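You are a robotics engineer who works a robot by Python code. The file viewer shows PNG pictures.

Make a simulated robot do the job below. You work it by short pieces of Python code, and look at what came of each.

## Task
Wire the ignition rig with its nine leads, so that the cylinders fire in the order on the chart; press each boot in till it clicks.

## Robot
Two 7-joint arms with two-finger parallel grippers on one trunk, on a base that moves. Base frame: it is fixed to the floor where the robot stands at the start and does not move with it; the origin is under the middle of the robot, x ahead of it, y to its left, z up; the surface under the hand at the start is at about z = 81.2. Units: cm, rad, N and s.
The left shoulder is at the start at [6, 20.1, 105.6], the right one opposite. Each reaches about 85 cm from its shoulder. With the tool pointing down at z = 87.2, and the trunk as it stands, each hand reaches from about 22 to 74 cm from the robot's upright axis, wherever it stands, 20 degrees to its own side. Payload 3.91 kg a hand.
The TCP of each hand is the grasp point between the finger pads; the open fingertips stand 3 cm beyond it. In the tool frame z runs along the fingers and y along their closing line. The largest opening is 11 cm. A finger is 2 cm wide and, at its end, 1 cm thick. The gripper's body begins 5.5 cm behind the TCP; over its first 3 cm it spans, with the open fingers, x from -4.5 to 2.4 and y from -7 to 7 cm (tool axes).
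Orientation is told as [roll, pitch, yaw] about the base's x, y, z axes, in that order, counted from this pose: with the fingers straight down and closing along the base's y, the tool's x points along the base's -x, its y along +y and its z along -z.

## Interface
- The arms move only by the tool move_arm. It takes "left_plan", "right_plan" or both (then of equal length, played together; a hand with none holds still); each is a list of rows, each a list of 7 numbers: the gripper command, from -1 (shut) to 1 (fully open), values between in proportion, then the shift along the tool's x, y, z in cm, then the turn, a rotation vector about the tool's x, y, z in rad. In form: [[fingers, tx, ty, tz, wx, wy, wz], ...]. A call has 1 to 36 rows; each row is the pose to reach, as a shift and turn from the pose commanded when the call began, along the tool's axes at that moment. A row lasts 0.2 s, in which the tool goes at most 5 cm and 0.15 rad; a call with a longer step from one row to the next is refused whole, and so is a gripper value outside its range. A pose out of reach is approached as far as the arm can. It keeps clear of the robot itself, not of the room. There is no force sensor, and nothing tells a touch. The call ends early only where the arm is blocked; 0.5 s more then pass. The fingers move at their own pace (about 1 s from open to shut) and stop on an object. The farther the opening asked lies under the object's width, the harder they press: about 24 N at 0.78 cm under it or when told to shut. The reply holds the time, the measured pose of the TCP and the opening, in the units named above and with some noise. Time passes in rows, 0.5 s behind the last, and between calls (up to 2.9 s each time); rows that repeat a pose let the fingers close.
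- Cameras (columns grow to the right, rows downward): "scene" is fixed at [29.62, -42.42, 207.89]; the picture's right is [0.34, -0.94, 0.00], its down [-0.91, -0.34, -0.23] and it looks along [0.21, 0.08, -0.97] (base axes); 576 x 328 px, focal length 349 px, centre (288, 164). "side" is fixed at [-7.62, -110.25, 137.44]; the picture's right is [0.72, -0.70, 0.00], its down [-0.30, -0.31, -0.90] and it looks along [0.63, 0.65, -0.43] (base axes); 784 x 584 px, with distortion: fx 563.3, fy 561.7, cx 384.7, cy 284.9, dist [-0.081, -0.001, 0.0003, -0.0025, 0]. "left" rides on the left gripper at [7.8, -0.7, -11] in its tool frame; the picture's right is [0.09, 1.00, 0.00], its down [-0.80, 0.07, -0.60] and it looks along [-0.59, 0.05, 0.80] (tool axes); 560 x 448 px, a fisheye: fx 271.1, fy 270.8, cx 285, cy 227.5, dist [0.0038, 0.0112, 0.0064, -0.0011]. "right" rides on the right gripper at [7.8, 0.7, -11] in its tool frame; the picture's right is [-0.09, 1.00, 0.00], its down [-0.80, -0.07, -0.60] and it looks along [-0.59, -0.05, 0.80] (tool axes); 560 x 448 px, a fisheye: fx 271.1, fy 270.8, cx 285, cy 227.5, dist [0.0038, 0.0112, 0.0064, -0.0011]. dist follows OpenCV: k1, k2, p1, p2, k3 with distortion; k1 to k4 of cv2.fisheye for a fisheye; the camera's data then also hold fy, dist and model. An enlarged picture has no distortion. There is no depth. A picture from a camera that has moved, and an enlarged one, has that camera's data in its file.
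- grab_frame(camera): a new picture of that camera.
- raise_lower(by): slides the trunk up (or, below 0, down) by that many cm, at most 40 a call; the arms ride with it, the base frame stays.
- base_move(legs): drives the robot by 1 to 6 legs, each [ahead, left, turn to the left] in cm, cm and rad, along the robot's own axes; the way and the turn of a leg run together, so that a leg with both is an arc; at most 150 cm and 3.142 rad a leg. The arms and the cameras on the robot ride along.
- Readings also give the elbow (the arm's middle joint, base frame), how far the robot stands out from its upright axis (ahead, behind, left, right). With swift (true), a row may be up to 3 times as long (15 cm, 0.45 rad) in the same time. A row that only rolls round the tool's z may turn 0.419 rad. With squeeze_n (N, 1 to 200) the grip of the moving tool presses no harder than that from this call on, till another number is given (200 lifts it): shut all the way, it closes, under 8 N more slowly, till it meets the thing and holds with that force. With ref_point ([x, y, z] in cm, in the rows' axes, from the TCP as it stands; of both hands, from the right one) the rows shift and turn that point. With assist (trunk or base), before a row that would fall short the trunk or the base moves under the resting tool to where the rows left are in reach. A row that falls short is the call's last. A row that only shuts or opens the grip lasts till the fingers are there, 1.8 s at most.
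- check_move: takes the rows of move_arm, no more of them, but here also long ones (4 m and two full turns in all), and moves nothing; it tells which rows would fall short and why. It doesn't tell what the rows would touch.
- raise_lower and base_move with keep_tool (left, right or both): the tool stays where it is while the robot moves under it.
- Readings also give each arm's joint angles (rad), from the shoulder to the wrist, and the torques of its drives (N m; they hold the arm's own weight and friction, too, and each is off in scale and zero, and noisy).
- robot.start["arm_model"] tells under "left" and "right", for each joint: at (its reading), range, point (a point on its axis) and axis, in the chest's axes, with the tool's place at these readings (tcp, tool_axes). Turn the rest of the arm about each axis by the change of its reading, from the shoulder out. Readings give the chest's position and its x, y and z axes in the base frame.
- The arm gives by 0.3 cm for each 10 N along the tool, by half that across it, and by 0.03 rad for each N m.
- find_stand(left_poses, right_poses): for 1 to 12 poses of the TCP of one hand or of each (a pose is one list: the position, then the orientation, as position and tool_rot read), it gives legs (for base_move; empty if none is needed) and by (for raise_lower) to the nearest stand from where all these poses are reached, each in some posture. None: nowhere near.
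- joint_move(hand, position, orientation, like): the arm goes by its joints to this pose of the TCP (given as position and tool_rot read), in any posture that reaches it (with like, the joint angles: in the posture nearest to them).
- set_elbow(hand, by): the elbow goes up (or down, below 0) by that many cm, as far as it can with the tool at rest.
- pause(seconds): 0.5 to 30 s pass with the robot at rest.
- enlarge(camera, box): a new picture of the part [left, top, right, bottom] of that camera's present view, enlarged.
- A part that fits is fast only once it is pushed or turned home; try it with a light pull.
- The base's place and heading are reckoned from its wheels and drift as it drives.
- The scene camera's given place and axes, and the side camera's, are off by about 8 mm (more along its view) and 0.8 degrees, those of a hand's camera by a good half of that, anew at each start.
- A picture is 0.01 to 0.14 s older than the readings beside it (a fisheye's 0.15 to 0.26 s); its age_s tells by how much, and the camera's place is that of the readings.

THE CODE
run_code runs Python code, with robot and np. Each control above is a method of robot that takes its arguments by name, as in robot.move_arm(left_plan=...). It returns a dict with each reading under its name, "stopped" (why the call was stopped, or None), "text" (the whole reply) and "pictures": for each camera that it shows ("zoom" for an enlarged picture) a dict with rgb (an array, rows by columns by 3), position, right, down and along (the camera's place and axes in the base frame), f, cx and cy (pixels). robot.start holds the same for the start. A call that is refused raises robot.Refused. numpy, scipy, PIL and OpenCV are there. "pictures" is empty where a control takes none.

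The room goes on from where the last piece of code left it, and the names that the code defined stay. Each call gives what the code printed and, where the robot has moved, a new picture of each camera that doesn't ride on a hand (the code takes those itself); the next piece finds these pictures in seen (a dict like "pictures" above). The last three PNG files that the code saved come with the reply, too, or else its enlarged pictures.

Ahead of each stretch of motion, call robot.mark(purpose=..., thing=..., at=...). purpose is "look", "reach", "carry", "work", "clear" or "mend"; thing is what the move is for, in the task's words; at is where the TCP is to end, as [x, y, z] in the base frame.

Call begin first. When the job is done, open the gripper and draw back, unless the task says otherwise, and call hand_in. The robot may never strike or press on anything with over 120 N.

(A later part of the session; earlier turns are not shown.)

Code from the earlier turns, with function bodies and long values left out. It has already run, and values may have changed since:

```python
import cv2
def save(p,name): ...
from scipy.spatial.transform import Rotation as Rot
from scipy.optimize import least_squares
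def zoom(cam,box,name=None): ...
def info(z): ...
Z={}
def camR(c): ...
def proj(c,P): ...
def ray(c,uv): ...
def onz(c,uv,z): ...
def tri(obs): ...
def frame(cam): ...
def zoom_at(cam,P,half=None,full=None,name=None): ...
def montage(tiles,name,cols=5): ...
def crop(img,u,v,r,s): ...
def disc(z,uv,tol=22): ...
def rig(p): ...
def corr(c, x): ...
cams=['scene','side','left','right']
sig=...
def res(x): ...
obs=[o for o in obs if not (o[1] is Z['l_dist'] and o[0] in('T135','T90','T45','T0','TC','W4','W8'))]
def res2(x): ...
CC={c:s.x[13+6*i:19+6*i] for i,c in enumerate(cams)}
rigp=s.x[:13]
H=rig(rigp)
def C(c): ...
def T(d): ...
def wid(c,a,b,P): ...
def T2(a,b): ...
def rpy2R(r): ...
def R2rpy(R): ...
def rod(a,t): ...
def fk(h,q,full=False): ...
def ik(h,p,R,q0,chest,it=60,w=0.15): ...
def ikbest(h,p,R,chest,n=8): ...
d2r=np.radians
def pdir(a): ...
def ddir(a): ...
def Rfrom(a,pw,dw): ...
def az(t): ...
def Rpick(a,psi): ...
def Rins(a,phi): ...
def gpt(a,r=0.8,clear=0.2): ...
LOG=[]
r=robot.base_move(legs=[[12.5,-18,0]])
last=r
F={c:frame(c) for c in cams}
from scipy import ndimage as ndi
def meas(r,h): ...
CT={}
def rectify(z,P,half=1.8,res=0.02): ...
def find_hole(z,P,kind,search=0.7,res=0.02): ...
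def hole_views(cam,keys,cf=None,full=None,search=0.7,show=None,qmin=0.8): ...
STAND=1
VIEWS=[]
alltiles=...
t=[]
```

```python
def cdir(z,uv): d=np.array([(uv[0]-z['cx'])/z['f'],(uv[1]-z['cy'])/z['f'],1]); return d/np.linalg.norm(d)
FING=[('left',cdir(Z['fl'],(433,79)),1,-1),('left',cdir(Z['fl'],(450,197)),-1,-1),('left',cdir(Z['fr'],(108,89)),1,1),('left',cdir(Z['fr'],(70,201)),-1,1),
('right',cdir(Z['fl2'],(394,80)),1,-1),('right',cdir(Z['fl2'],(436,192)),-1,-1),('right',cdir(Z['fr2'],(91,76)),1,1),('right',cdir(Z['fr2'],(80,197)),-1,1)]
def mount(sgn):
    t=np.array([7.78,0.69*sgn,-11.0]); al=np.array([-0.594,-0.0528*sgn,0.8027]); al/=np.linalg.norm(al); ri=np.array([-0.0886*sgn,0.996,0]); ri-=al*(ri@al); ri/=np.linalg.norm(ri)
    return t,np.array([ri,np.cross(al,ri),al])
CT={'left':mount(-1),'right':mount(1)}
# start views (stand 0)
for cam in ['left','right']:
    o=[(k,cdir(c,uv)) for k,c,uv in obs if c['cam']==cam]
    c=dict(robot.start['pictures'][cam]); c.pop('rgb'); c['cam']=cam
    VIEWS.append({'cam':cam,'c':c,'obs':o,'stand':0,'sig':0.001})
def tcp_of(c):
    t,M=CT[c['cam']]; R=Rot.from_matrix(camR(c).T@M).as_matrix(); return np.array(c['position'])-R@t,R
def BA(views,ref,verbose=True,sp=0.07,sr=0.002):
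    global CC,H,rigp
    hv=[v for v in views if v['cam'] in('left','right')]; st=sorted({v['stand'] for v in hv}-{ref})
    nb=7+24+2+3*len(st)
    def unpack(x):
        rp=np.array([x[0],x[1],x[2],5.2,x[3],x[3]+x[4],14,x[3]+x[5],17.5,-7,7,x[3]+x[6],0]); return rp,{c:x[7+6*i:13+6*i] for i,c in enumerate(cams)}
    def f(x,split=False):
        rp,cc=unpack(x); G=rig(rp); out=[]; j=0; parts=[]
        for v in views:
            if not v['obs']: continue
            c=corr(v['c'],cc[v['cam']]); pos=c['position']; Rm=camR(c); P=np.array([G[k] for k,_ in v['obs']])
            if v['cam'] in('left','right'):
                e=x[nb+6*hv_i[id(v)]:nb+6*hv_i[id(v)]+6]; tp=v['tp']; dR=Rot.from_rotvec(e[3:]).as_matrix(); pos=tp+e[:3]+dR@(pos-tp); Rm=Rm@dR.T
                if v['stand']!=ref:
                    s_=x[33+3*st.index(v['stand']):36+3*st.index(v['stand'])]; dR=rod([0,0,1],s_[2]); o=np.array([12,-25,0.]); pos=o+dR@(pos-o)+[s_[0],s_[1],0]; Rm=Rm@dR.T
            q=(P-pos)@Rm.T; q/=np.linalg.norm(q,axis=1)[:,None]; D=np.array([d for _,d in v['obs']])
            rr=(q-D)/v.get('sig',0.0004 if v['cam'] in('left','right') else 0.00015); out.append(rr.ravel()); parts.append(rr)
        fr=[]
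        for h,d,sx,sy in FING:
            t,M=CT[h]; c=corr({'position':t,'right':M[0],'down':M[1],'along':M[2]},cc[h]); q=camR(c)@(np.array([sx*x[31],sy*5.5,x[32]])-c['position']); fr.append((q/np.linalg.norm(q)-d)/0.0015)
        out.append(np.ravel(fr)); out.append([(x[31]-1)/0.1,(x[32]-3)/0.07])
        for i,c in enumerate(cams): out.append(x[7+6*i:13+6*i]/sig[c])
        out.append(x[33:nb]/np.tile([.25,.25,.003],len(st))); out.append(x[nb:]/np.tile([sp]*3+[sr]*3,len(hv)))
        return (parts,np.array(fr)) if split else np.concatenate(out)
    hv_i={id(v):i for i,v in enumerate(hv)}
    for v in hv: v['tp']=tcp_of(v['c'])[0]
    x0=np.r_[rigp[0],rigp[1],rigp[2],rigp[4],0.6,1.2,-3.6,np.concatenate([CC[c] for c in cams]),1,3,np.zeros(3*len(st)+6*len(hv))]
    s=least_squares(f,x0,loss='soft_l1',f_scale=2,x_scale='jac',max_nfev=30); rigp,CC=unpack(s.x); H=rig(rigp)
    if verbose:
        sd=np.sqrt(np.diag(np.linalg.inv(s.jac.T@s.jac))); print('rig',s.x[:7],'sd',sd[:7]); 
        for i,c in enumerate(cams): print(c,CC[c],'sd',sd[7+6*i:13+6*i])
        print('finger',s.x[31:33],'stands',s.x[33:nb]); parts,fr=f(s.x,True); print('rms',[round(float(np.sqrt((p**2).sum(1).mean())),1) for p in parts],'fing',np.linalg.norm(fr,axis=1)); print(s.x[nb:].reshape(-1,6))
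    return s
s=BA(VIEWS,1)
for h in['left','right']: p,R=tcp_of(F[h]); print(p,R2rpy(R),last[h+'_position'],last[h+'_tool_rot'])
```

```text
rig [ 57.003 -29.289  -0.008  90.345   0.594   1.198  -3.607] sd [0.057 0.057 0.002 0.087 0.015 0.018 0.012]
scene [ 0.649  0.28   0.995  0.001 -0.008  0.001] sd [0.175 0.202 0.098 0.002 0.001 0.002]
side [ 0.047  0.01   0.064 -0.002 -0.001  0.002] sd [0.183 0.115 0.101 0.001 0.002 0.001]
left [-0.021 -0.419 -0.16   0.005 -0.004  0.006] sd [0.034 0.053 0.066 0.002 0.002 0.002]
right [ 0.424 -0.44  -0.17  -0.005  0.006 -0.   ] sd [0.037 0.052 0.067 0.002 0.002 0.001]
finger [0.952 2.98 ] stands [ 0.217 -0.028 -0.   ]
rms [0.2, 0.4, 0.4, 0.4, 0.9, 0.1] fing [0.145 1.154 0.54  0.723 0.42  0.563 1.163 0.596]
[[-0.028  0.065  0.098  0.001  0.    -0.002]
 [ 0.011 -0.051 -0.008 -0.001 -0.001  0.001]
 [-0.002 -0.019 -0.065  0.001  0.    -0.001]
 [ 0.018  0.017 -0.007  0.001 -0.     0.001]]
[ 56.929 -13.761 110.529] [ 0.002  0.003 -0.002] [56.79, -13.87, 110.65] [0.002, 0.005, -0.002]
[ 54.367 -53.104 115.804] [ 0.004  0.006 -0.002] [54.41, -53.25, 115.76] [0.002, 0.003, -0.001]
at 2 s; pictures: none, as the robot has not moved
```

```python
def pnp(v,sp=0.12,sr=0.003):
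    c=corr(v['c'],CC[v['cam']]); tp=tcp_of(v['c'])[0]
    if not v['obs']: return np.zeros(6),tp
    P=np.array([H[k] for k,_ in v['obs']]); D=np.array([d for _,d in v['obs']])
    def f(e):
        dR=Rot.from_rotvec(e[3:]).as_matrix(); pos=tp+e[:3]+dR@(c['position']-tp); q=(P-pos)@(camR(c)@dR.T).T; q/=np.linalg.norm(q,axis=1)[:,None]
        return np.r_[((q-D)/0.0004).ravel(),e/np.array([sp]*3+[sr]*3)]
    s=least_squares(f,np.zeros(6),loss='soft_l1',f_scale=2); v['rms']=np.sqrt((s.fun[:-6]**2).sum()/len(P)); return s.x,tp
def mkcf(e,tp):
    def cf(z):
        c=C(z); dR=Rot.from_rotvec(e[3:]).as_matrix(); c['position']=tp+e[:3]+dR@(c['position']-tp); c['right'],c['down'],c['along']=camR(c)@dR.T; return c
    return cf
CF={c:C for c in cams}; TCP={}
def locate(h,keys=None,show=None,keep=True,search=0.7,sp=0.12):
    full=frame(h); F[h]=full; v,t=hole_views(h,keys if keys is not None else [k for k in H if k not in USED],full=full,show=show,search=search)
    e,tp=pnp(v,sp=sp); CF[h]=mkcf(e,tp); p,R=tcp_of(full); TCP[h]=(p+e[:3],Rot.from_rotvec(e[3:]).as_matrix()@R)
    if keep and len(v['obs'])>=2: VIEWS.append(v)
    print(h,'holes',[k for k,_ in v['obs']],'rms %.1f'%v.get('rms',0),'corr',e); return v
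USED=set()
DIM={'pin':dict(r=0.8,L=2.6,rp=0.38,Lp=1.5),'plug':dict(r=0.9,L=2.6,rp=0.53,Lp=3.7)}
def unit(v): v=np.array(v,float); return v/np.linalg.norm(v)
def sil(O,Pf,a,dm):
    # silhouette samples: 3D points, outward 3D directions, part tag
    out=[]; v=(O-Pf)-a*((O-Pf)@a); d=np.linalg.norm(v); v/=d; w=np.cross(a,v); h=(O-Pf)@a
    def nn(r,sg): return r/d*v+sg*np.sqrt(1-(r/d)**2)*w
    for sg in(1,-1):
        for t in np.linspace(0.08,0.92,12): out.append((Pf-a*dm['L']*t+dm['r']*nn(dm['r'],sg),nn(dm['r'],sg),0))
        for t in np.linspace(0.3,0.82,8): out.append((Pf+a*dm['Lp']*t+dm['rp']*nn(dm['rp'],sg),nn(dm['rp'],sg),1))
    for s0,sa,tag in((0,1,2),(-dm['L'],-1,3)):
        side=-1 if (h-s0)*sa>0 else 1
        for t in np.radians([-68,-60,-52,-44,-30,-15,0,15,30,44,52,60,68]):
            n=side*np.cos(t)*v+np.sin(t)*w; out.append((Pf+a*s0+dm['r']*n,np.cross(a,n),tag+(10 if (side<0 or tag==3) and abs(np.sin(t))<0.68 else 0)))
    side=-1 if h-dm['Lp']>0 else 1
    for t in np.radians([-50,-25,0,25,50]):
        n=side*np.cos(t)*v+np.sin(t)*w; out.append((Pf+a*(dm['Lp']-0.02)+(dm['rp']-0.13)*n,np.cross(a,n),4))
    return np.array([o[0] for o in out]),np.array([o[1] for o in out]),np.array([o[2] for o in out])
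def feat(z,black):
    key='_f%d'%black
    if key not in z:
        g=ndi.gaussian_filter(z['rgb'].astype(float),(0.8,0.8,0)); red=(g[...,0]-g[...,1])/(g[...,0]+g[...,1]+12); lum=np.log(g.mean(2)+15); ch=(g[...,0]-g[...,2])/(g[...,0]+g[...,2]+20)
        z[key]=np.stack([red*3,lum*0.7,ch*2],2)
    return z[key]
def fit_boot(zs,Pf,a,kind,black=False,prior=None,free=False,name=None,win=(0.45,0.25,0.12,0.08),masks=None,usetags=(0,1,2,3,4)):
    dm=dict(DIM[kind]); Pf=np.array(Pf,float); a=unit(a); P0=Pf.copy(); a0=a.copy()
    for wn in win:
        data=[]
        for iz,z in enumerate(zs):
            X,N,tag=sil(z['position'],Pf,a,dm); uv=proj(z,X); t=proj(z,X+0.01*N)-uv; t/=np.linalg.norm(t,axis=1)[:,None]+1e-12; t[tag>=2]=t[tag>=2][:,::-1]*[1,-1]
            ctr=np.where((tag==1)[:,None]|(tag==4)[:,None],proj(z,Pf+a*dm['Lp']/2),proj(z,Pf-a*dm['L']/2)); t*=np.sign(((uv-ctr)*t).sum(1))[:,None]
            px=z['f']/((Pf-z['position'])@z['along']); rs=np.arange(-1,1.001,0.02)*max(wn*px,2.5); Fm=feat(z,black); hh,ww=Fm.shape[:2]
            co=[uv[:,1:2]+t[:,1:2]*rs,uv[:,0:1]+t[:,0:1]*rs]; G=np.stack([np.gradient(ndi.map_coordinates(Fm[...,i],co,order=1,mode='nearest'),rs,axis=1) for i in range(3)],2)
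            G=ndi.gaussian_filter1d(G,max(1,0.5/(rs[1]-rs[0])),axis=1)
            sc=np.linalg.norm(G,axis=2); body=np.isin(tag,(0,2,3))
            if not black: sc[body]=np.maximum(-G[body,:,0],0)
            sc*=np.exp(-0.5*(rs/rs[-1])**2); i=sc.argmax(1); st=sc.max(1)
            ok=(st>0.025)&(i>0)&(i<len(rs)-1)&np.isin(tag,usetags)&(uv[:,0]>2)&(uv[:,0]<ww-2)&(uv[:,1]>2)&(uv[:,1]<hh-2)
            if masks and masks[iz] is not None: ok&=masks[iz](X,tag)
            data.append((z,uv+t*rs[i][:,None],t,ok,px,tag))
        b1=unit(np.cross(a,[0.3,0.5,0.8])); b2=np.cross(a,b1)
        def un(x):
            d=dict(dm)
            if free: d.update(r=x[5],L=x[6],rp=x[7],Lp=x[8])
            return Pf+x[:3],unit(a+x[3]*b1+x[4]*b2),d
        def f(x):
            P,aa,d=un(x); o=[]
            for z,q,t,ok,px,tag in data: o.append((((proj(z,sil(z['position'],P,aa,d)[0])-q)*t).sum(1)/np.hypot(0.5,px*max(0.012,wn*0.08)))[ok])
            o.append((P-P0)/2.); o.append((aa-a0)/0.5)
            if prior: o.append(prior(P,aa))
            return np.concatenate(o)
        s=least_squares(f,np.r_[np.zeros(5),[dm['r'],dm['L'],dm['rp'],dm['Lp']] if free else []],loss='cauchy',f_scale=1.5); Pf,a,dm=un(s.x)
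    tiles=[]
    for z,q,t,ok,px,tag in data:
        c=proj(z,Pf+a*(dm['Lp']-dm['L'])/2)[0]; rr=px*(dm['L']+dm['Lp'])*0.68; k=200/rr; im=crop(z['rgb'],c[0],c[1],rr,k); X,_,_=sil(z['position'],Pf,a,dm); uv=proj(z,X); e=np.abs(((uv-q)*t).sum(1))/px
        for u,o,ee,tg in zip(uv,ok,e,tag):
            if tg<10: cv2.circle(im,tuple(int(x) for x in ((u-c)*k+200)*16),20,(0,255,0) if o and ee<0.04 else (0,160,255),-1,cv2.LINE_AA,4)
        cv2.putText(im,'%s %d/%d'%(z['cam'],(ok&(e<0.04)).sum(),(tag<10).sum()),(3,14),0,0.5,(255,255,0)); tiles.append(im)
    if name: montage(tiles,name,4)
    return Pf,a,dm,tiles
def zc(cam,P,size=4.5):
    fc=CF[cam](F[cam]); ww=fc['rgb'].shape[1]; half=max(ww/12.,size*fc['f']/np.linalg.norm(np.array(P)-fc['position'])*(1 if cam in('left','right') else 1.6))
    return CF[cam](zoom_at(cam,P,half=half,full=fc))
for h in ['left','right']: locate(h,keep=False)
tl=[]
for k,P,ps,kind,cs in [('R2n',[44.9,-70.9,80.7],181,'pin',['right','side','scene']),('R4n',[46.1,-83.1,80.7],177,'plug',['right','side','scene']),('R1n',[46.2,-57.2,80.7],180,'plug',['right','side']),('L1n',[44.2,-2.5,80.6],188,'pin',['left','scene'])]:
    Pf,a,dm,t=fit_boot([zc(c,P) for c in cs],P,az(ps),kind,free=True); tl+=t; print(k,Pf,a,{q:round(float(w),3) for q,w in dm.items()})
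montage(tl,'a.png',4)
```

```text
left holes ['T0', 'T45', 'T90', 'T135', 'T180', 'T225', 'T270', 'T315', 'TC', 'W1', 'W3', 'W5', 'W6', 'W7', 'W8'] rms 0.4 corr [-0.031  0.069  0.092  0.     0.    -0.002]
right holes ['T0', 'T45', 'T90', 'T135', 'T180', 'T225', 'T270', 'T315', 'TC', 'COIL', 'W1', 'W2', 'W3', 'W4', 'W5', 'W6', 'W7', 'W8'] rms 0.4 corr [ 0.007 -0.05  -0.002 -0.001 -0.001  0.001]
R2n [ 44.747 -70.978  80.486] [-1.     0.004 -0.   ] {'r': 0.781, 'L': 2.774, 'rp': 0.38, 'Lp': 1.411}
R4n [ 45.934 -83.061  80.594] [-0.998  0.067  0.009] {'r': 0.886, 'L': 2.748, 'rp': 0.589, 'Lp': 3.628}
R1n [ 46.105 -57.145  80.578] [-1.     0.002  0.007] {'r': 0.906, 'L': 2.761, 'rp': 0.593, 'Lp': 3.602}
L1n [44.232 -2.355 80.416] [-0.991 -0.127 -0.045] {'r': 0.89, 'L': 2.731, 'rp': 0.255, 'Lp': 1.465}
at 2 s; pictures: a.png
```

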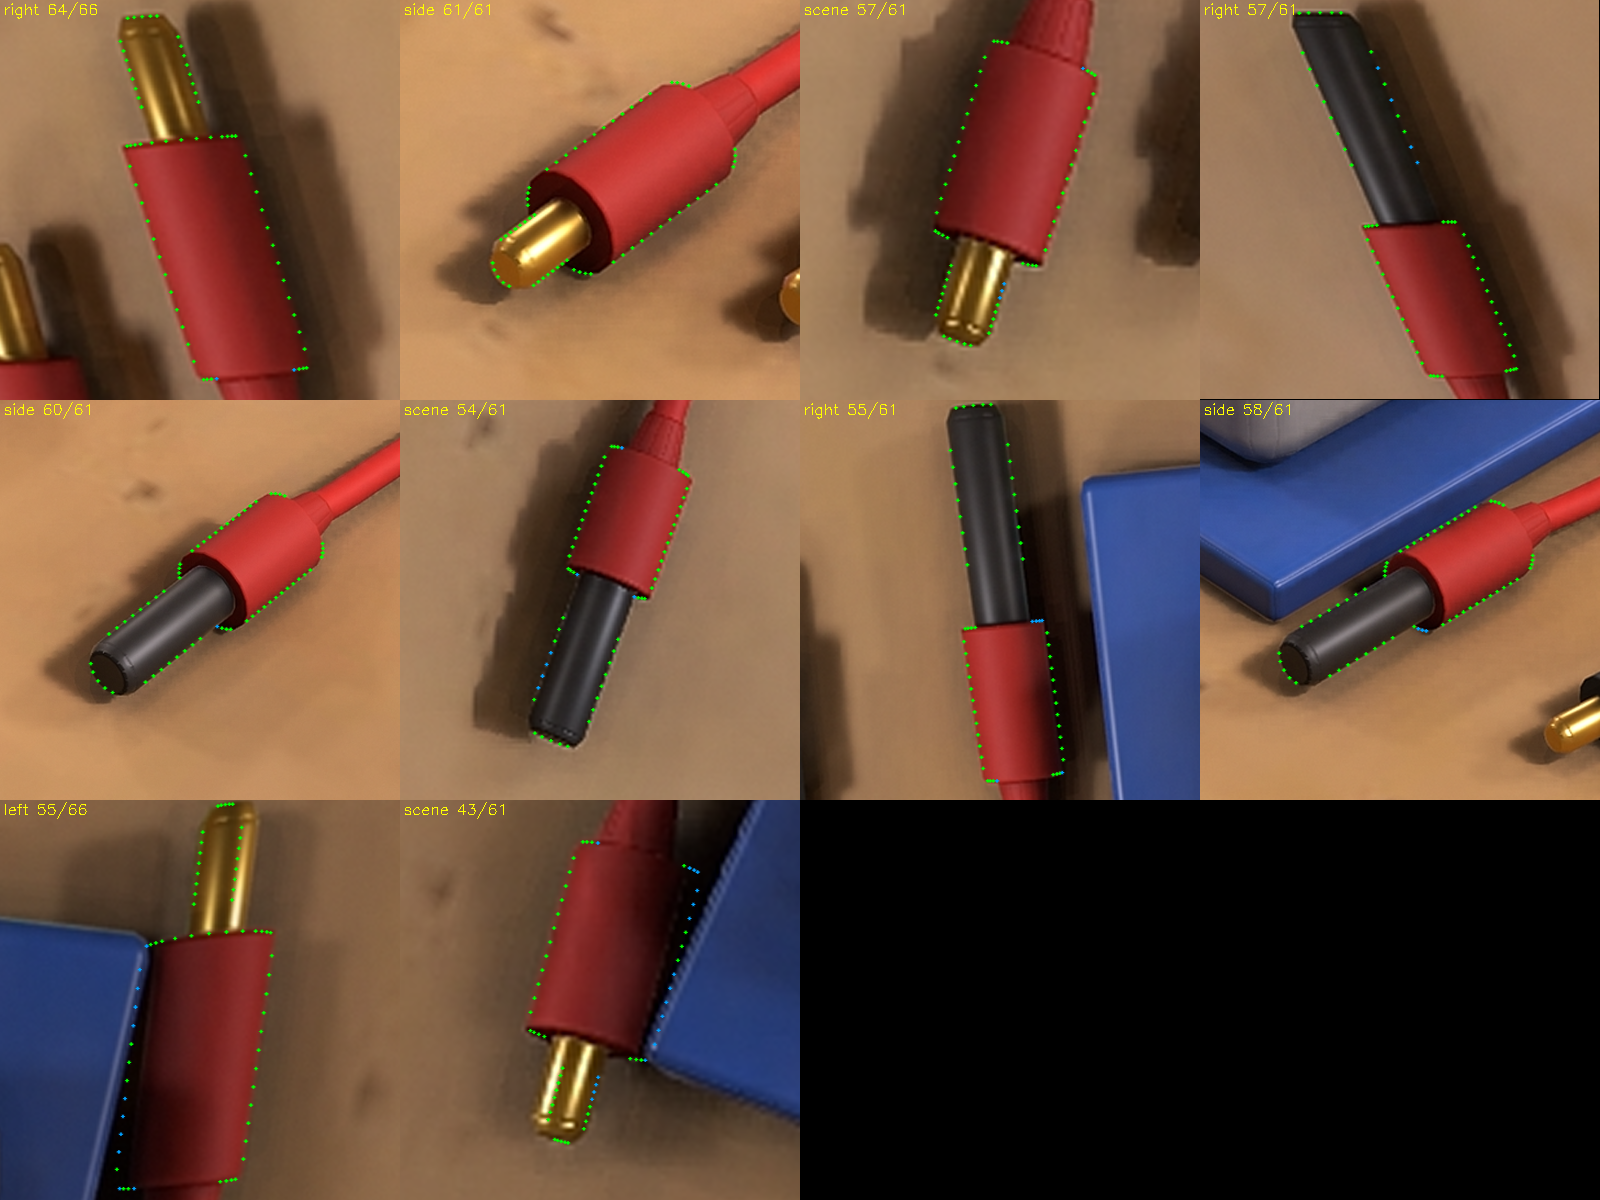

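```python
DIM={'pin':dict(r=0.79,L=2.78,rp=0.38,Lp=1.4),'plug':dict(r=0.89,L=2.78,rp=0.58,Lp=3.6)}
ZT=79.69
from scipy.spatial.transform import Slerp
def camtool(h):
    t,M=CT[h]; return corr({'position':t,'right':M[0],'down':M[1],'along':M[2],**{k:F[h][k] for k in('f','fy','cx','cy','dist','model')}},CC[h])
ct=camtool('left'); print('rail corners',[onz(ct,p,-5.5) for p in[(127,267),(455,284)]])
def boxpts(x0,x1,y0,y1,z0,z1,st=1.0):
    g=[np.linspace(a,b,max(2,int(np.ceil((b-a)/st))+1)) for a,b in((x0,x1),(y0,y1),(z0,z1))]; return np.stack(np.meshgrid(*g),-1).reshape(-1,3)
def handpts(h,w):
    o={}
    f=[boxpts(-1,1,w/2,w/2+1,0.3,3,.5),boxpts(-1.15,1.15,w/2,w/2+1.7,-5.5,0.3,.8)]; f=np.vstack(f); o['finger']=np.vstack([f,f*[1,-1,1]])
    hw=max(6,w/2+1.7); o['body']=np.vstack([boxpts(-4.5,2.4,-hw,hw,-8.5,-5.5,1.5),boxpts(-2.6,2.6,-6,6,-11,-8.5,1.5)])
    th=np.linspace(0,2*np.pi,12,endpoint=False); o['wrist']=np.array([[r*np.cos(t),r*np.sin(t),z] for r,z in((3.4,-12),(3.6,-15),(4.5,-18),(5,-21),(4.5,-24)) for t in th])
    t,M=CT[h]; o['camera']=np.vstack([t+boxpts(-1.6,1.6,-1.6,1.6,-3.3,0,1.6)@M,boxpts(3,7,-.8,.8,-12.8,-12,1.5)]); return o
def sdbox(P,lo,hi):
    q=np.maximum(np.array(lo)-P,P-np.array(hi)); return np.linalg.norm(np.maximum(q,0),axis=-1)+np.minimum(q.max(-1),0)
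def sdcyl(P,c,r,z0,z1):
    q=np.stack([np.hypot(P[:,0]-c[0],P[:,1]-c[1])-r,np.maximum(z0-P[:,2],P[:,2]-z1)],1); return np.linalg.norm(np.maximum(q,0),axis=1)+np.minimum(q.max(1),0)
def world(P,skip=()):
    Q=(P-[rigp[0],rigp[1],0])@rod([0,0,1],rigp[2]); Qa=np.abs(Q*[0,1,0])+Q*[1,0,1]
    d={'table':sdbox(P,[38,-94,ZT-4],[104,150,ZT]),'plate':sdbox(Q,[-13,-26,ZT],[20,26,ZT+1.05]),'bank':sdbox(Qa,[-11.2,15,ZT],[17.5,23.6,86.2]),
       'cap':sdcyl(P,H['TC'],6.8,ZT,H['T0'][2]-2.1),'coil':sdcyl(P,H['COIL'],2.7,ZT,H['COIL'][2]-1.9)}
    for k in H:
        d[k]=sdcyl(P,H[k],1.55 if k[0]=='W' else 1.05,84,H[k][2])
        if k in USED and k not in skip: d['boot'+k]=np.minimum(sdcyl(P,H[k],0.9,84,H[k][2]+2.8),sdcyl(P,H[k],0.45,84,H[k][2]+4.5))
    o=np.array([78.5,-7.0,ZT]); ey=unit([4.0,-42,0]); ez=unit(np.array([92.7,-5.2,106])-o); ez=unit(ez-ey*(ez@ey)); en=np.cross(ey,ez)
    d['chart']=sdbox(np.stack([(P-o)@ey,(P-o)@ez,(P-o)@en],1),[0,0,-.3],[42.3,30.2,.3]); d['chartfoot']=sdbox(P,[83,-49.3,ZT],[101,-5,ZT+.4]); return d
def clearance(h,poses,skip=()):
    best={}
    for i,(p,R,w) in enumerate(poses):
        for n,X in handpts(h,w).items():
            for k,d in world(X@R.T+p,skip).items():
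                m=d.min()
                if m<best.get((n,k),(1.5,))[0]: best[(n,k)]=(round(float(m),2),i)
    return best
cmd={h:TCP[h] for h in('left','right')}; WID={'left':11.,'right':11.}
def plan(h,wps,ref=(0,0,0),v=4.2,om=0.135,blend=1.2,start=None,ease=2.0):
    # wps: (tcp position, R, width[, speed factor]); the point ref of the tool runs on the blended polyline
    ref=np.array(ref,float); p0,R0=start[:2] if start else cmd[h]; ks=[(p0,R0,start[2] if start else WID[h],1)]+[tuple(w)+(1,)*(4-len(w)) for w in wps]
    P=[];Q=[];W=[]
    for a,b in zip(ks,ks[1:]):
        ang=Rot.from_matrix(b[1]@a[1].T); A=a[0]+a[1]@ref; B=b[0]+b[1]@ref
        n=max(2,int(np.ceil(10*max((np.linalg.norm(B-A)+ang.magnitude()*np.linalg.norm(ref))/v,ang.magnitude()/om,0.2)/b[3])))
        for t in np.arange(n)/n: P.append(A+(B-A)*t); Q.append((Rot.from_rotvec(ang.as_rotvec()*t)*Rot.from_matrix(a[1])).as_quat()); W.append(a[2]+(b[2]-a[2])*t)
    P.append(B);Q.append(Rot.from_matrix(b[1]).as_quat());W.append(b[2]); Q=np.array(Q)
    for i in range(1,len(Q)):
        if Q[i]@Q[i-1]<0: Q[i]*=-1
    X=np.c_[P,Q,W]; k=max(1,int(blend*10)); Xp=np.vstack([np.repeat(X[:1],k,0),X,np.repeat(X[-1:],k,0)]); ker=np.hanning(2*k+3)[1:-1]; ker/=ker.sum()
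    Xs=ndi.convolve1d(Xp,ker,axis=0,mode='nearest'); Xs[-1]=X[-1]; n=max(1,int(np.ceil((len(Xs)-1-0.6*k)/10))); out=[]
    for t in np.linspace(0.3*k,len(Xs)-1-0.3*k,n+1)[1:]:
        i=min(int(t),len(Xs)-2); x=Xs[i]+(Xs[i+1]-Xs[i])*(t-i); R=Rot.from_quat(x[3:7]).as_matrix(); out.append((x[:3]-R@ref,R,x[7]))
    out[-1]=(np.array(b[0],float),b[1],b[2]); return out
def rows_of(base,poses):
    p0,R0=base; rows=[]; prev=np.zeros(3)
    for p,R,w in poses:
        rv=Rot.from_matrix(R0.T@R).as_rotvec(); n=np.linalg.norm(rv)
        if n>1e-6:
            alt=rv*(n-2*np.pi)/n
            if np.linalg.norm(alt-prev)<np.linalg.norm(rv-prev): rv=alt
        prev=rv; rows.append([float(np.clip(w/5.5-1,-1,1)),*map(float,R0.T@(p-p0)),*map(float,rv)])
    return rows
def check(h,poses,skip=(),held=0):
    print('rows',len(poses),'clear',clearance(h,[(p,R,max(w,held)) for p,R,w in poses],skip))
    ps=poses if len(poses)<=36 else [poses[int(i)] for i in np.linspace(0,len(poses)-1,36)]
    r=robot.check_move(**{h+'_plan':rows_of(cmd[h],ps)}); print(r['text']); return r
def run(h,poses,**kw):
    global last
    n=len(poses); parts=int(np.ceil(n/36)); sz=int(np.ceil(n/parts))
    for i in range(0,n,sz):
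        ps=poses[i:i+sz]; r=robot.move_arm(**{h+'_plan':rows_of(cmd[h],ps)},**kw); last=r; LOG.append({k:v for k,v in r.items() if k!='pictures'})
        cmd[h]=ps[-1][:2]; WID[h]=ps[-1][2]; p,R=meas(r,h); e=p-cmd[h][0]; er=Rot.from_matrix(R@cmd[h][1].T).as_rotvec()
        print('t',r['time'],'stopped',r['stopped'],'pos',p,'err',e,er,'w',r[h+'_width'],'q',r[h+'_joint angles'])
        if r['stopped'] or np.linalg.norm(e)>1.5: print(r['text']); raise RuntimeError('move fell short')
    return r
UP=np.array([0,0,1.])
def gpt(a,r=0.8,clear=0.2):
    s=np.sign(a); b=d2r(abs(a)); dn=np.cos(b)+3*np.sin(b)+clear-r
    A=np.array([-1,(dn-np.cos(b))/np.sin(b)]); x=(3*np.sin(b)-dn)/max(np.cos(b),1e-6)
    B=np.array([x,3]) if x<1 else np.array([1,(dn+np.cos(b))/np.sin(b)]); m=(A+B)/2
    return np.array([s*m[0],0,m[1]])
h='left'; Rp=Rpick(45,192); g=gpt(45); Gp=np.array([46.05,-0.3,ZT+0.8]); pp=Gp-Rp@g
print(clearance(h,[(pp+UP*1.1,Rp,6)]),clearance(h,[(pp,Rp,2.5)]))
P1=plan(h,[(pp+UP*9+[1,0,0],Rp,6),(pp+UP*5,Rp,6)]); check(h,P1);
```

```text
rail corners [array([ 2.303, -5.319, -5.5  ]), array([ 2.292,  5.719, -5.5  ])]
{('finger', 'table'): (1.3, 0), ('finger', 'plate'): (0.25, 0), ('finger', 'bank'): (0.79, 0), ('body', 'bank'): (0.89, 0)} {('finger', 'table'): (0.2, 0), ('finger', 'plate'): (0.52, 0), ('body', 'bank'): (0.66, 0)}
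rows 9 clear {('finger', 'bank'): (1.17, 8)}
every row is in reach
at 2 s; pictures: scene, side
```

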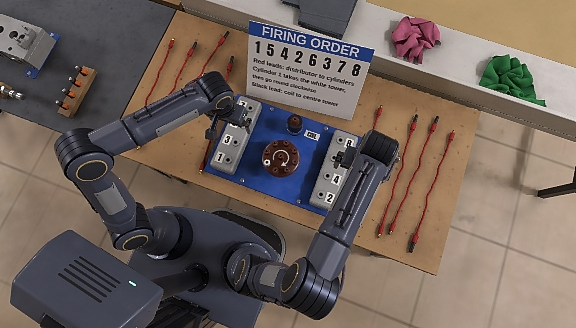

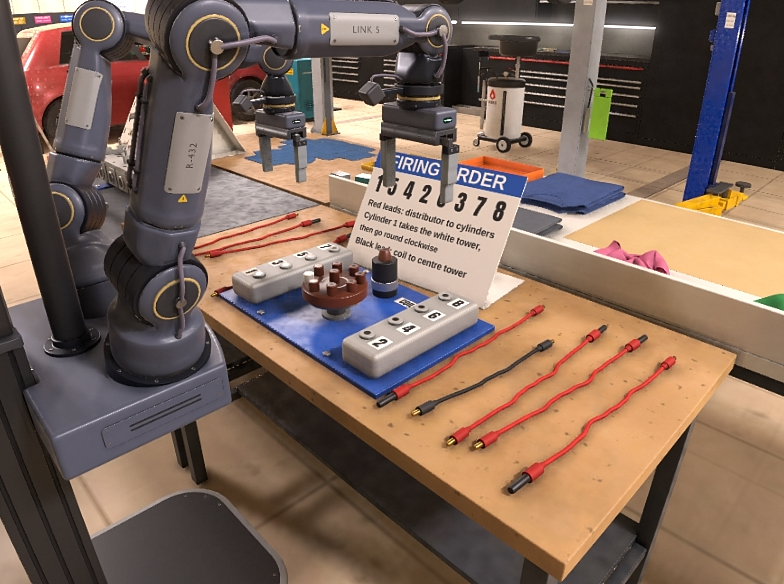

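```python
robot.mark(purpose='reach',thing='red lead (distributor boot)',at=list(map(float,pp)))
run('left',P1)
locate('left',show='b.png'); print(TCP['left'][0]-cmd['left'][0],Rot.from_matrix(TCP['left'][1]@cmd['left'][1].T).as_rotvec())
print('right cam now',frame('right')['position'],'before',F['right']['position'])
def ontable(kind): return lambda P,a: np.array([(P[2]-ZT-DIM[kind]['r'])/0.03,a[2]/0.02])
P=[44.25,-2.28,ZT+.8]; Pf,a,dm,t=fit_boot([zc('left',P)],P,az(187.5),'pin',prior=ontable('pin'),name='c.png'); print(Pf,a)
def show(cam,name='a.png',k=1.6): F[cam]=frame(cam); save(cv2.resize(F[cam]['rgb'],None,fx=k,fy=k,interpolation=cv2.INTER_CUBIC),name)
show('left')
```

```text
t 4.5 stopped None pos [47.36  0.09 87.85] err [-0.073  0.096  0.132] [-0.004 -0.004  0.005] w 6.53 q [-0.093, 0.841, -0.185, 1.691, -0.023, 1.37, 0.279]
left holes ['W1', 'W3'] rms 0.4 corr [ 0.537 -0.133 -0.181  0.001 -0.    -0.   ]
[0.591 0.031 0.091] [-0.003 -0.     0.004]
right cam now [ 46.69 -52.48 126.95] before [ 46.65 -52.44 126.85]
[44.138 -2.348 80.336] [-0.988 -0.152  0.001]
at 5 s; pictures: scene, side, b.png, c.png, a.png
```

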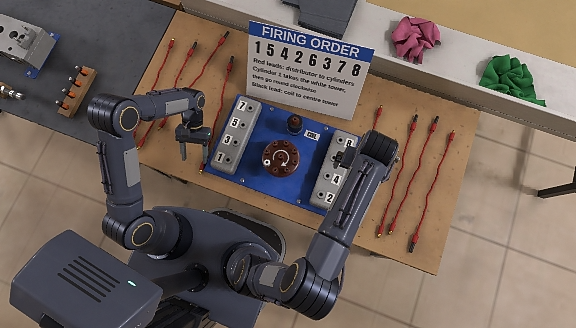

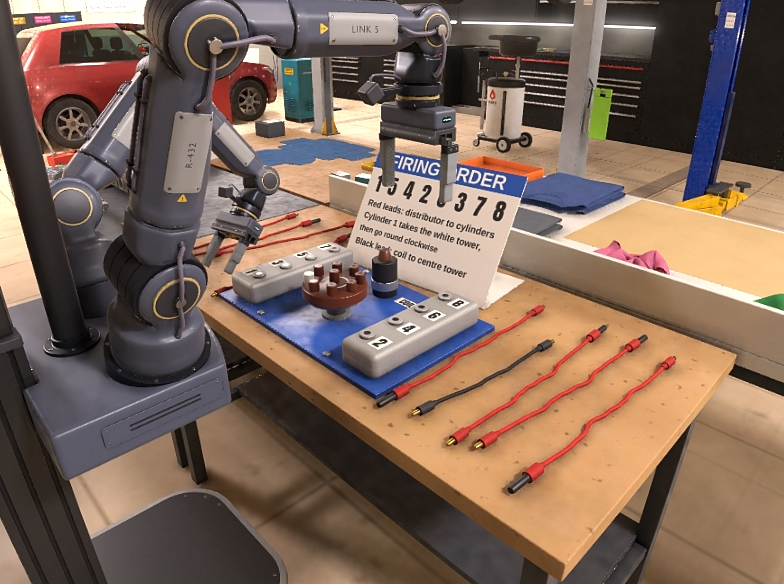

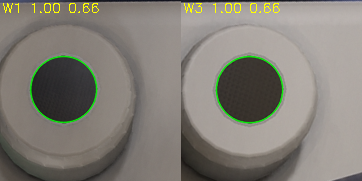

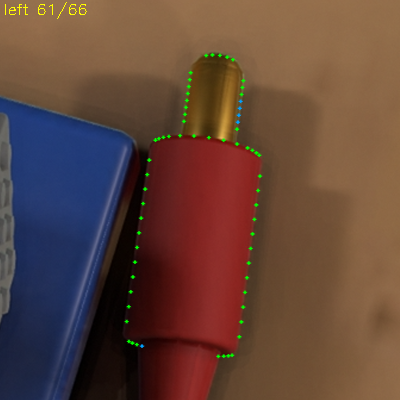

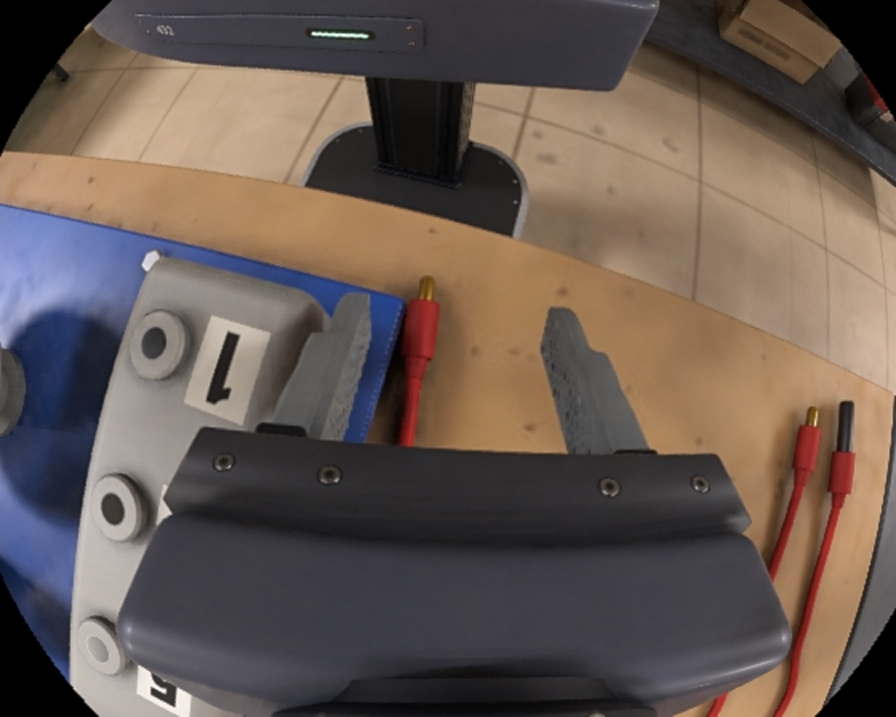

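```python
VIEWS.pop()
v=locate('left',keys=['W1','W3','W5'],show='b.png'); print(F['left']['age_s'],TCP['left'][0]-cmd['left'][0],Rot.from_matrix(TCP['left'][1]@cmd['left'][1].T).as_rotvec(), tcp_of(F['left'])[0]-cmd['left'][0])
print('right cam now',frame('right')['position'])
P=[44.25,-2.28,ZT+.8]; F['side']=frame('side'); Pf,a,dm,t=fit_boot([zc('left',P)],P,az(187.5),'pin',prior=ontable('pin'),name='c.png'); print(Pf,a)
def overlay_hand(cam,h,pose,w,name=None,size=9):
    p,R=pose; z=zc(cam,p+R@[0,0,0],size); im=np.ascontiguousarray(z['rgb']).copy()
    for sy in(1,-1):
        X=np.array([[1,sy*w/2,-4],[0.95,sy*w/2,3],[-0.95,sy*w/2,3],[-1,sy*w/2,-4]])@R.T+p; cv2.polylines(im,[(proj(z,X)*16).astype(np.int32)],False,(0,255,0),1,cv2.LINE_AA,4)
        X=np.array([[0.95,sy*w/2,3],[0.95,sy*(w/2+1),3],[-0.95,sy*(w/2+1),3],[-0.95,sy*w/2,3]])@R.T+p; cv2.polylines(im,[(proj(z,X)*16).astype(np.int32)],False,(0,255,255),1,cv2.LINE_AA,4)
    if name: save(im,name)
    return im
F['scene']=frame('scene')
ims=[overlay_hand('side','left',TCP['left'],6.0,size=5),overlay_hand('scene','left',TCP['left'],6.0,size=5),overlay_hand('left','left',TCP['left'],6.0,size=5)]
montage([cv2.resize(crop(ims[0],392,292,200,1),None,fx=1.6,fy=1.6),cv2.resize(crop(ims[1],288,164,160,1),None,fx=2,fy=2),ims[2]],'a.png')
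```

```text
left holes ['W1', 'W3'] rms 0.4 corr [ 0.536 -0.132 -0.18   0.001 -0.    -0.   ]
0.224 [0.591 0.031 0.091] [-0.003 -0.     0.004] [0.054 0.164 0.272]
right cam now [ 46.69 -52.48 126.95]
[44.137 -2.347 80.333] [-0.988 -0.152  0.001]
at 5 s; pictures: b.png, c.png, a.png
```

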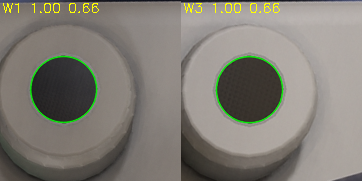

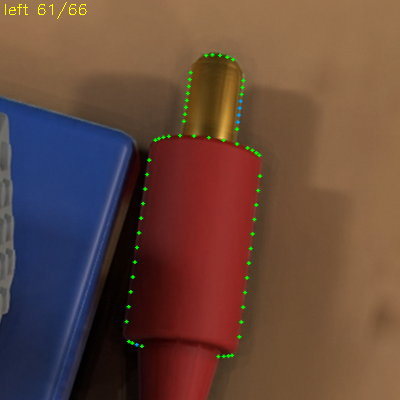

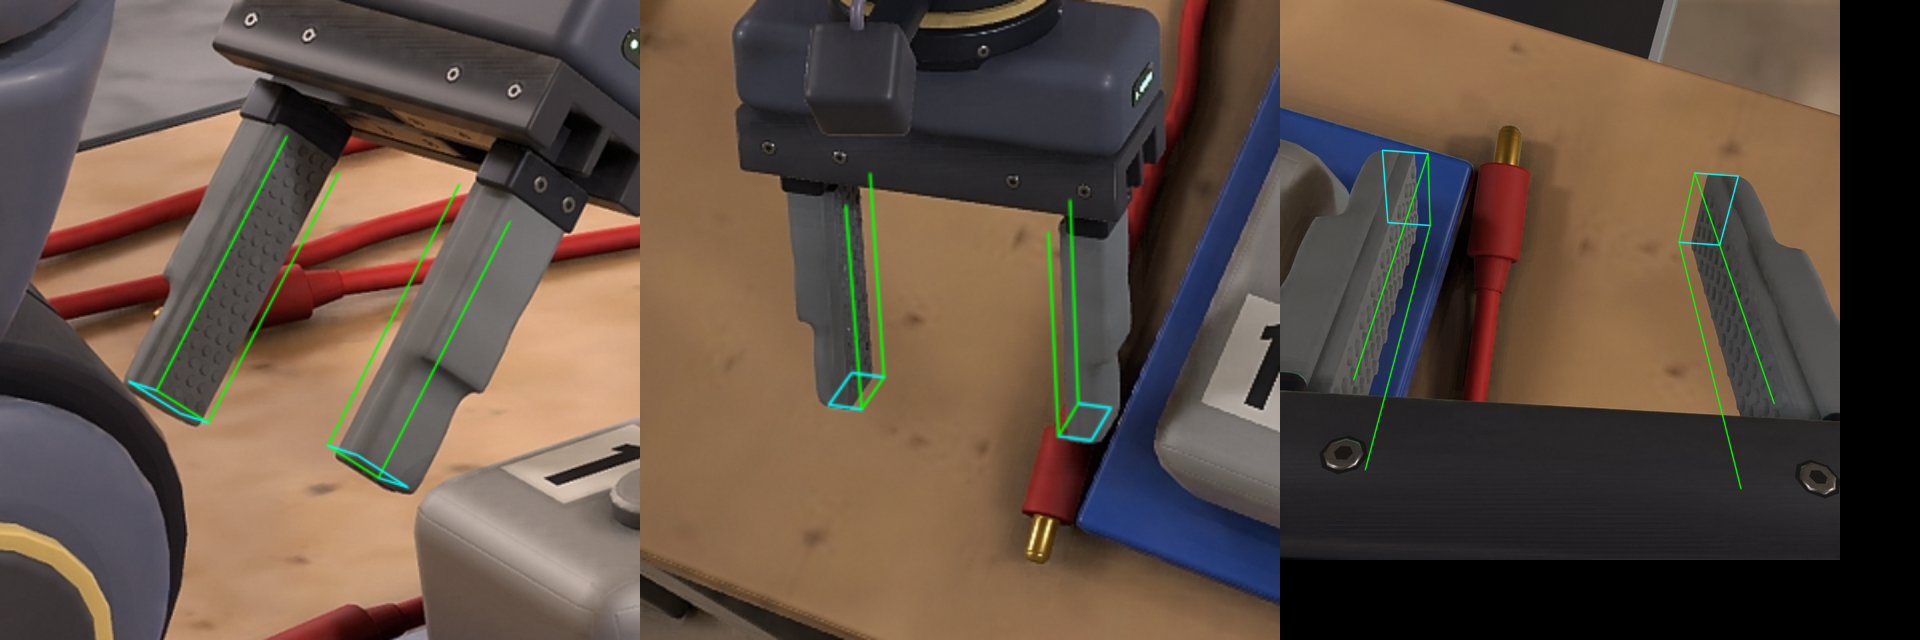

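```python
VIEWS.pop()
def settle(t=0.5):
    global last
    last=robot.pause(seconds=t); 
    for c in('scene','side'): F[c]=frame(c)
    return last
r=settle(); print(r['time'],r['left_position'],r['left_tool_rot'],r['left_width'],r['left_joint angles'],r['chest position'],r['right_position'])
v=locate('left',keys=['W1','W3','W5']); print(F['left']['age_s'],TCP['left'][0]-cmd['left'][0],Rot.from_matrix(TCP['left'][1]@cmd['left'][1].T).as_rotvec(), tcp_of(F['left'])[0]-cmd['left'][0])
print('right cam now',frame('right')['position']); locate('right')
P=[44.25,-2.28,ZT+.8]; Pf,a,dm,t=fit_boot([zc('left',P)],P,az(187.5),'pin',prior=ontable('pin')); print(Pf,a)
w=r['left_width']
ims=[overlay_hand('side','left',TCP['left'],w,size=5),overlay_hand('scene','left',TCP['left'],w,size=5),overlay_hand('left','left',TCP['left'],w,size=5)]
montage([cv2.resize(crop(ims[0],392,292,200,1),None,fx=1.6,fy=1.6),cv2.resize(crop(ims[1],288,164,160,1),None,fx=2,fy=2),ims[2]],'a.png')
```

```text
5.0 [47.38, 0.09, 87.87] [-0.003, 0.782, 0.209] 6.02 [-0.093, 0.84, -0.185, 1.693, -0.023, 1.37, 0.279] [12.49, -17.55, 105.61] [54.39, -53.01, 115.8]
left holes ['W1', 'W3'] rms 0.7 corr [ 0.496 -0.08  -0.217  0.001 -0.002 -0.003]
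0.232 [0.566 0.081 0.072] [-0.002 -0.003  0.001] [0.07  0.161 0.289]
right cam now [ 46.7  -52.48 126.95]
right holes ['T0', 'T45', 'T90', 'T135', 'T180', 'T225', 'T270', 'T315', 'TC', 'COIL', 'W1', 'W2', 'W3', 'W4', 'W5', 'W6', 'W7', 'W8'] rms 0.4 corr [ 0.053 -0.033 -0.162  0.001  0.001 -0.002]
[44.11  -2.336 80.298] [-0.989 -0.149  0.009]
at 5 s; pictures: scene, side, a.png
```

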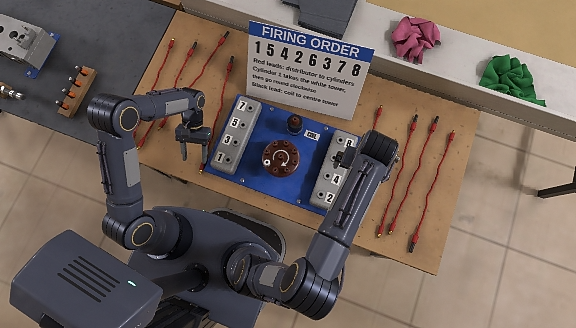

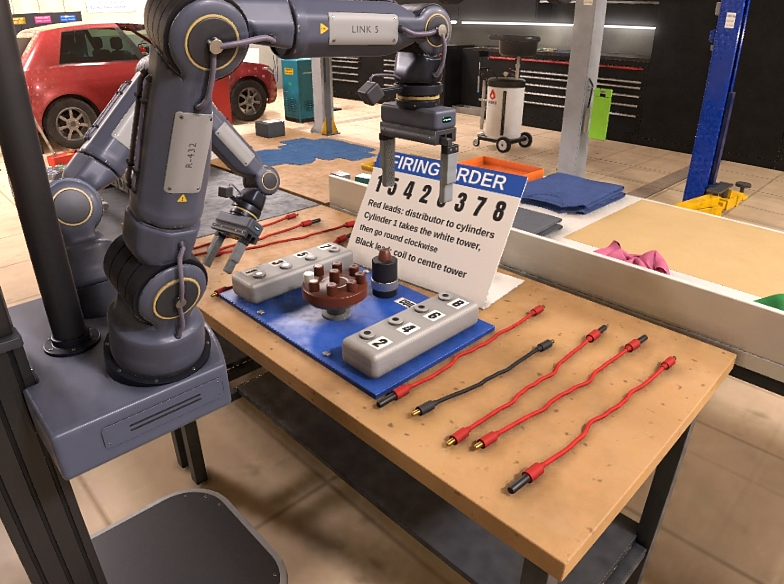

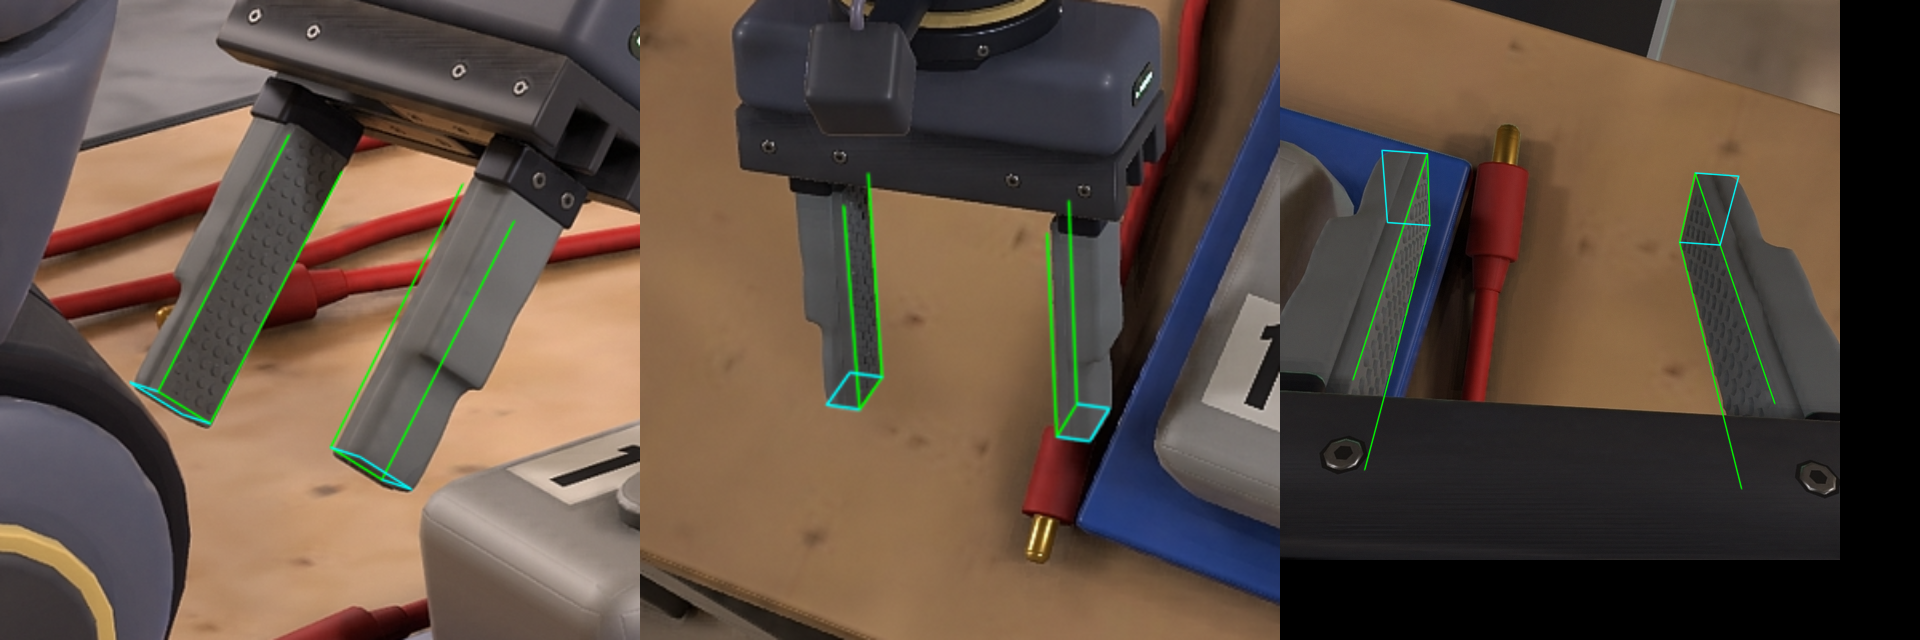

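```python
DIM={'pin':dict(r=0.8,L=2.8,rp=0.38,Lp=1.4),'plug':dict(r=0.9,L=2.8,rp=0.58,Lp=3.6)}
def sync(h): cmd[h]=(TCP[h][0].copy(),TCP[h][1].copy())
locate('left',keys=['W1','W3'],keep=False,sp=0.3); sync('left')
Pf,a,dm,t=fit_boot([zc('left',P)],P,az(187.5),'pin',prior=ontable('pin')); print(Pf,a)
G0=Pf-a*1.9; Gp=np.array([G0[0]-0.1,-0.3,ZT+0.8]); pp=Gp-Rp@g; print(G0,pp)
P2=plan('left',[(pp+UP*1.15,Rp,6,0.5)],blend=0.8)
P2+=[(pp+UP*1.15,Rp,2.5)]+[(pp+UP*0.4,Rp,2.5),(pp,Rp,2.5)]
print(clearance('left',P2))
robot.mark(purpose='reach',thing='red lead (distributor boot)',at=list(map(float,pp)))
run('left',P2); settle()
locate('left',keys=['W1'],keep=False,sp=0.5); print(TCP['left'][0]-cmd['left'][0])
show('left'); save(overlay_hand('side','left',cmd['left'],last['left_width'],size=5),'b.png')
```

```text
left holes ['W1', 'W3'] rms 0.5 corr [ 0.5   -0.085 -0.237  0.    -0.002 -0.003]
[44.06  -2.368 80.102] [-0.989 -0.149  0.022]
[45.938 -2.084 80.061] [47.222 -0.006 82.718]
{('finger', 'bank'): (0.79, 3), ('body', 'bank'): (0.66, 6), ('finger', 'plate'): (0.3, 3), ('finger', 'table'): (0.2, 6)}
t 7.7 stopped None pos [46.79 -0.73 83.85] err [-0.432 -0.724  1.132] [-0.035  0.01   0.01 ] w 2.79 q [-0.051, 0.941, -0.171, 1.688, -0.005, 1.285, 0.246]
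left holes ['W1'] rms 0.0 corr [ 0.504  0.043 -0.015  0.     0.     0.   ]
[ 0.013 -0.706  1.077]
at 8 s; pictures: scene, side, a.png, b.png
```

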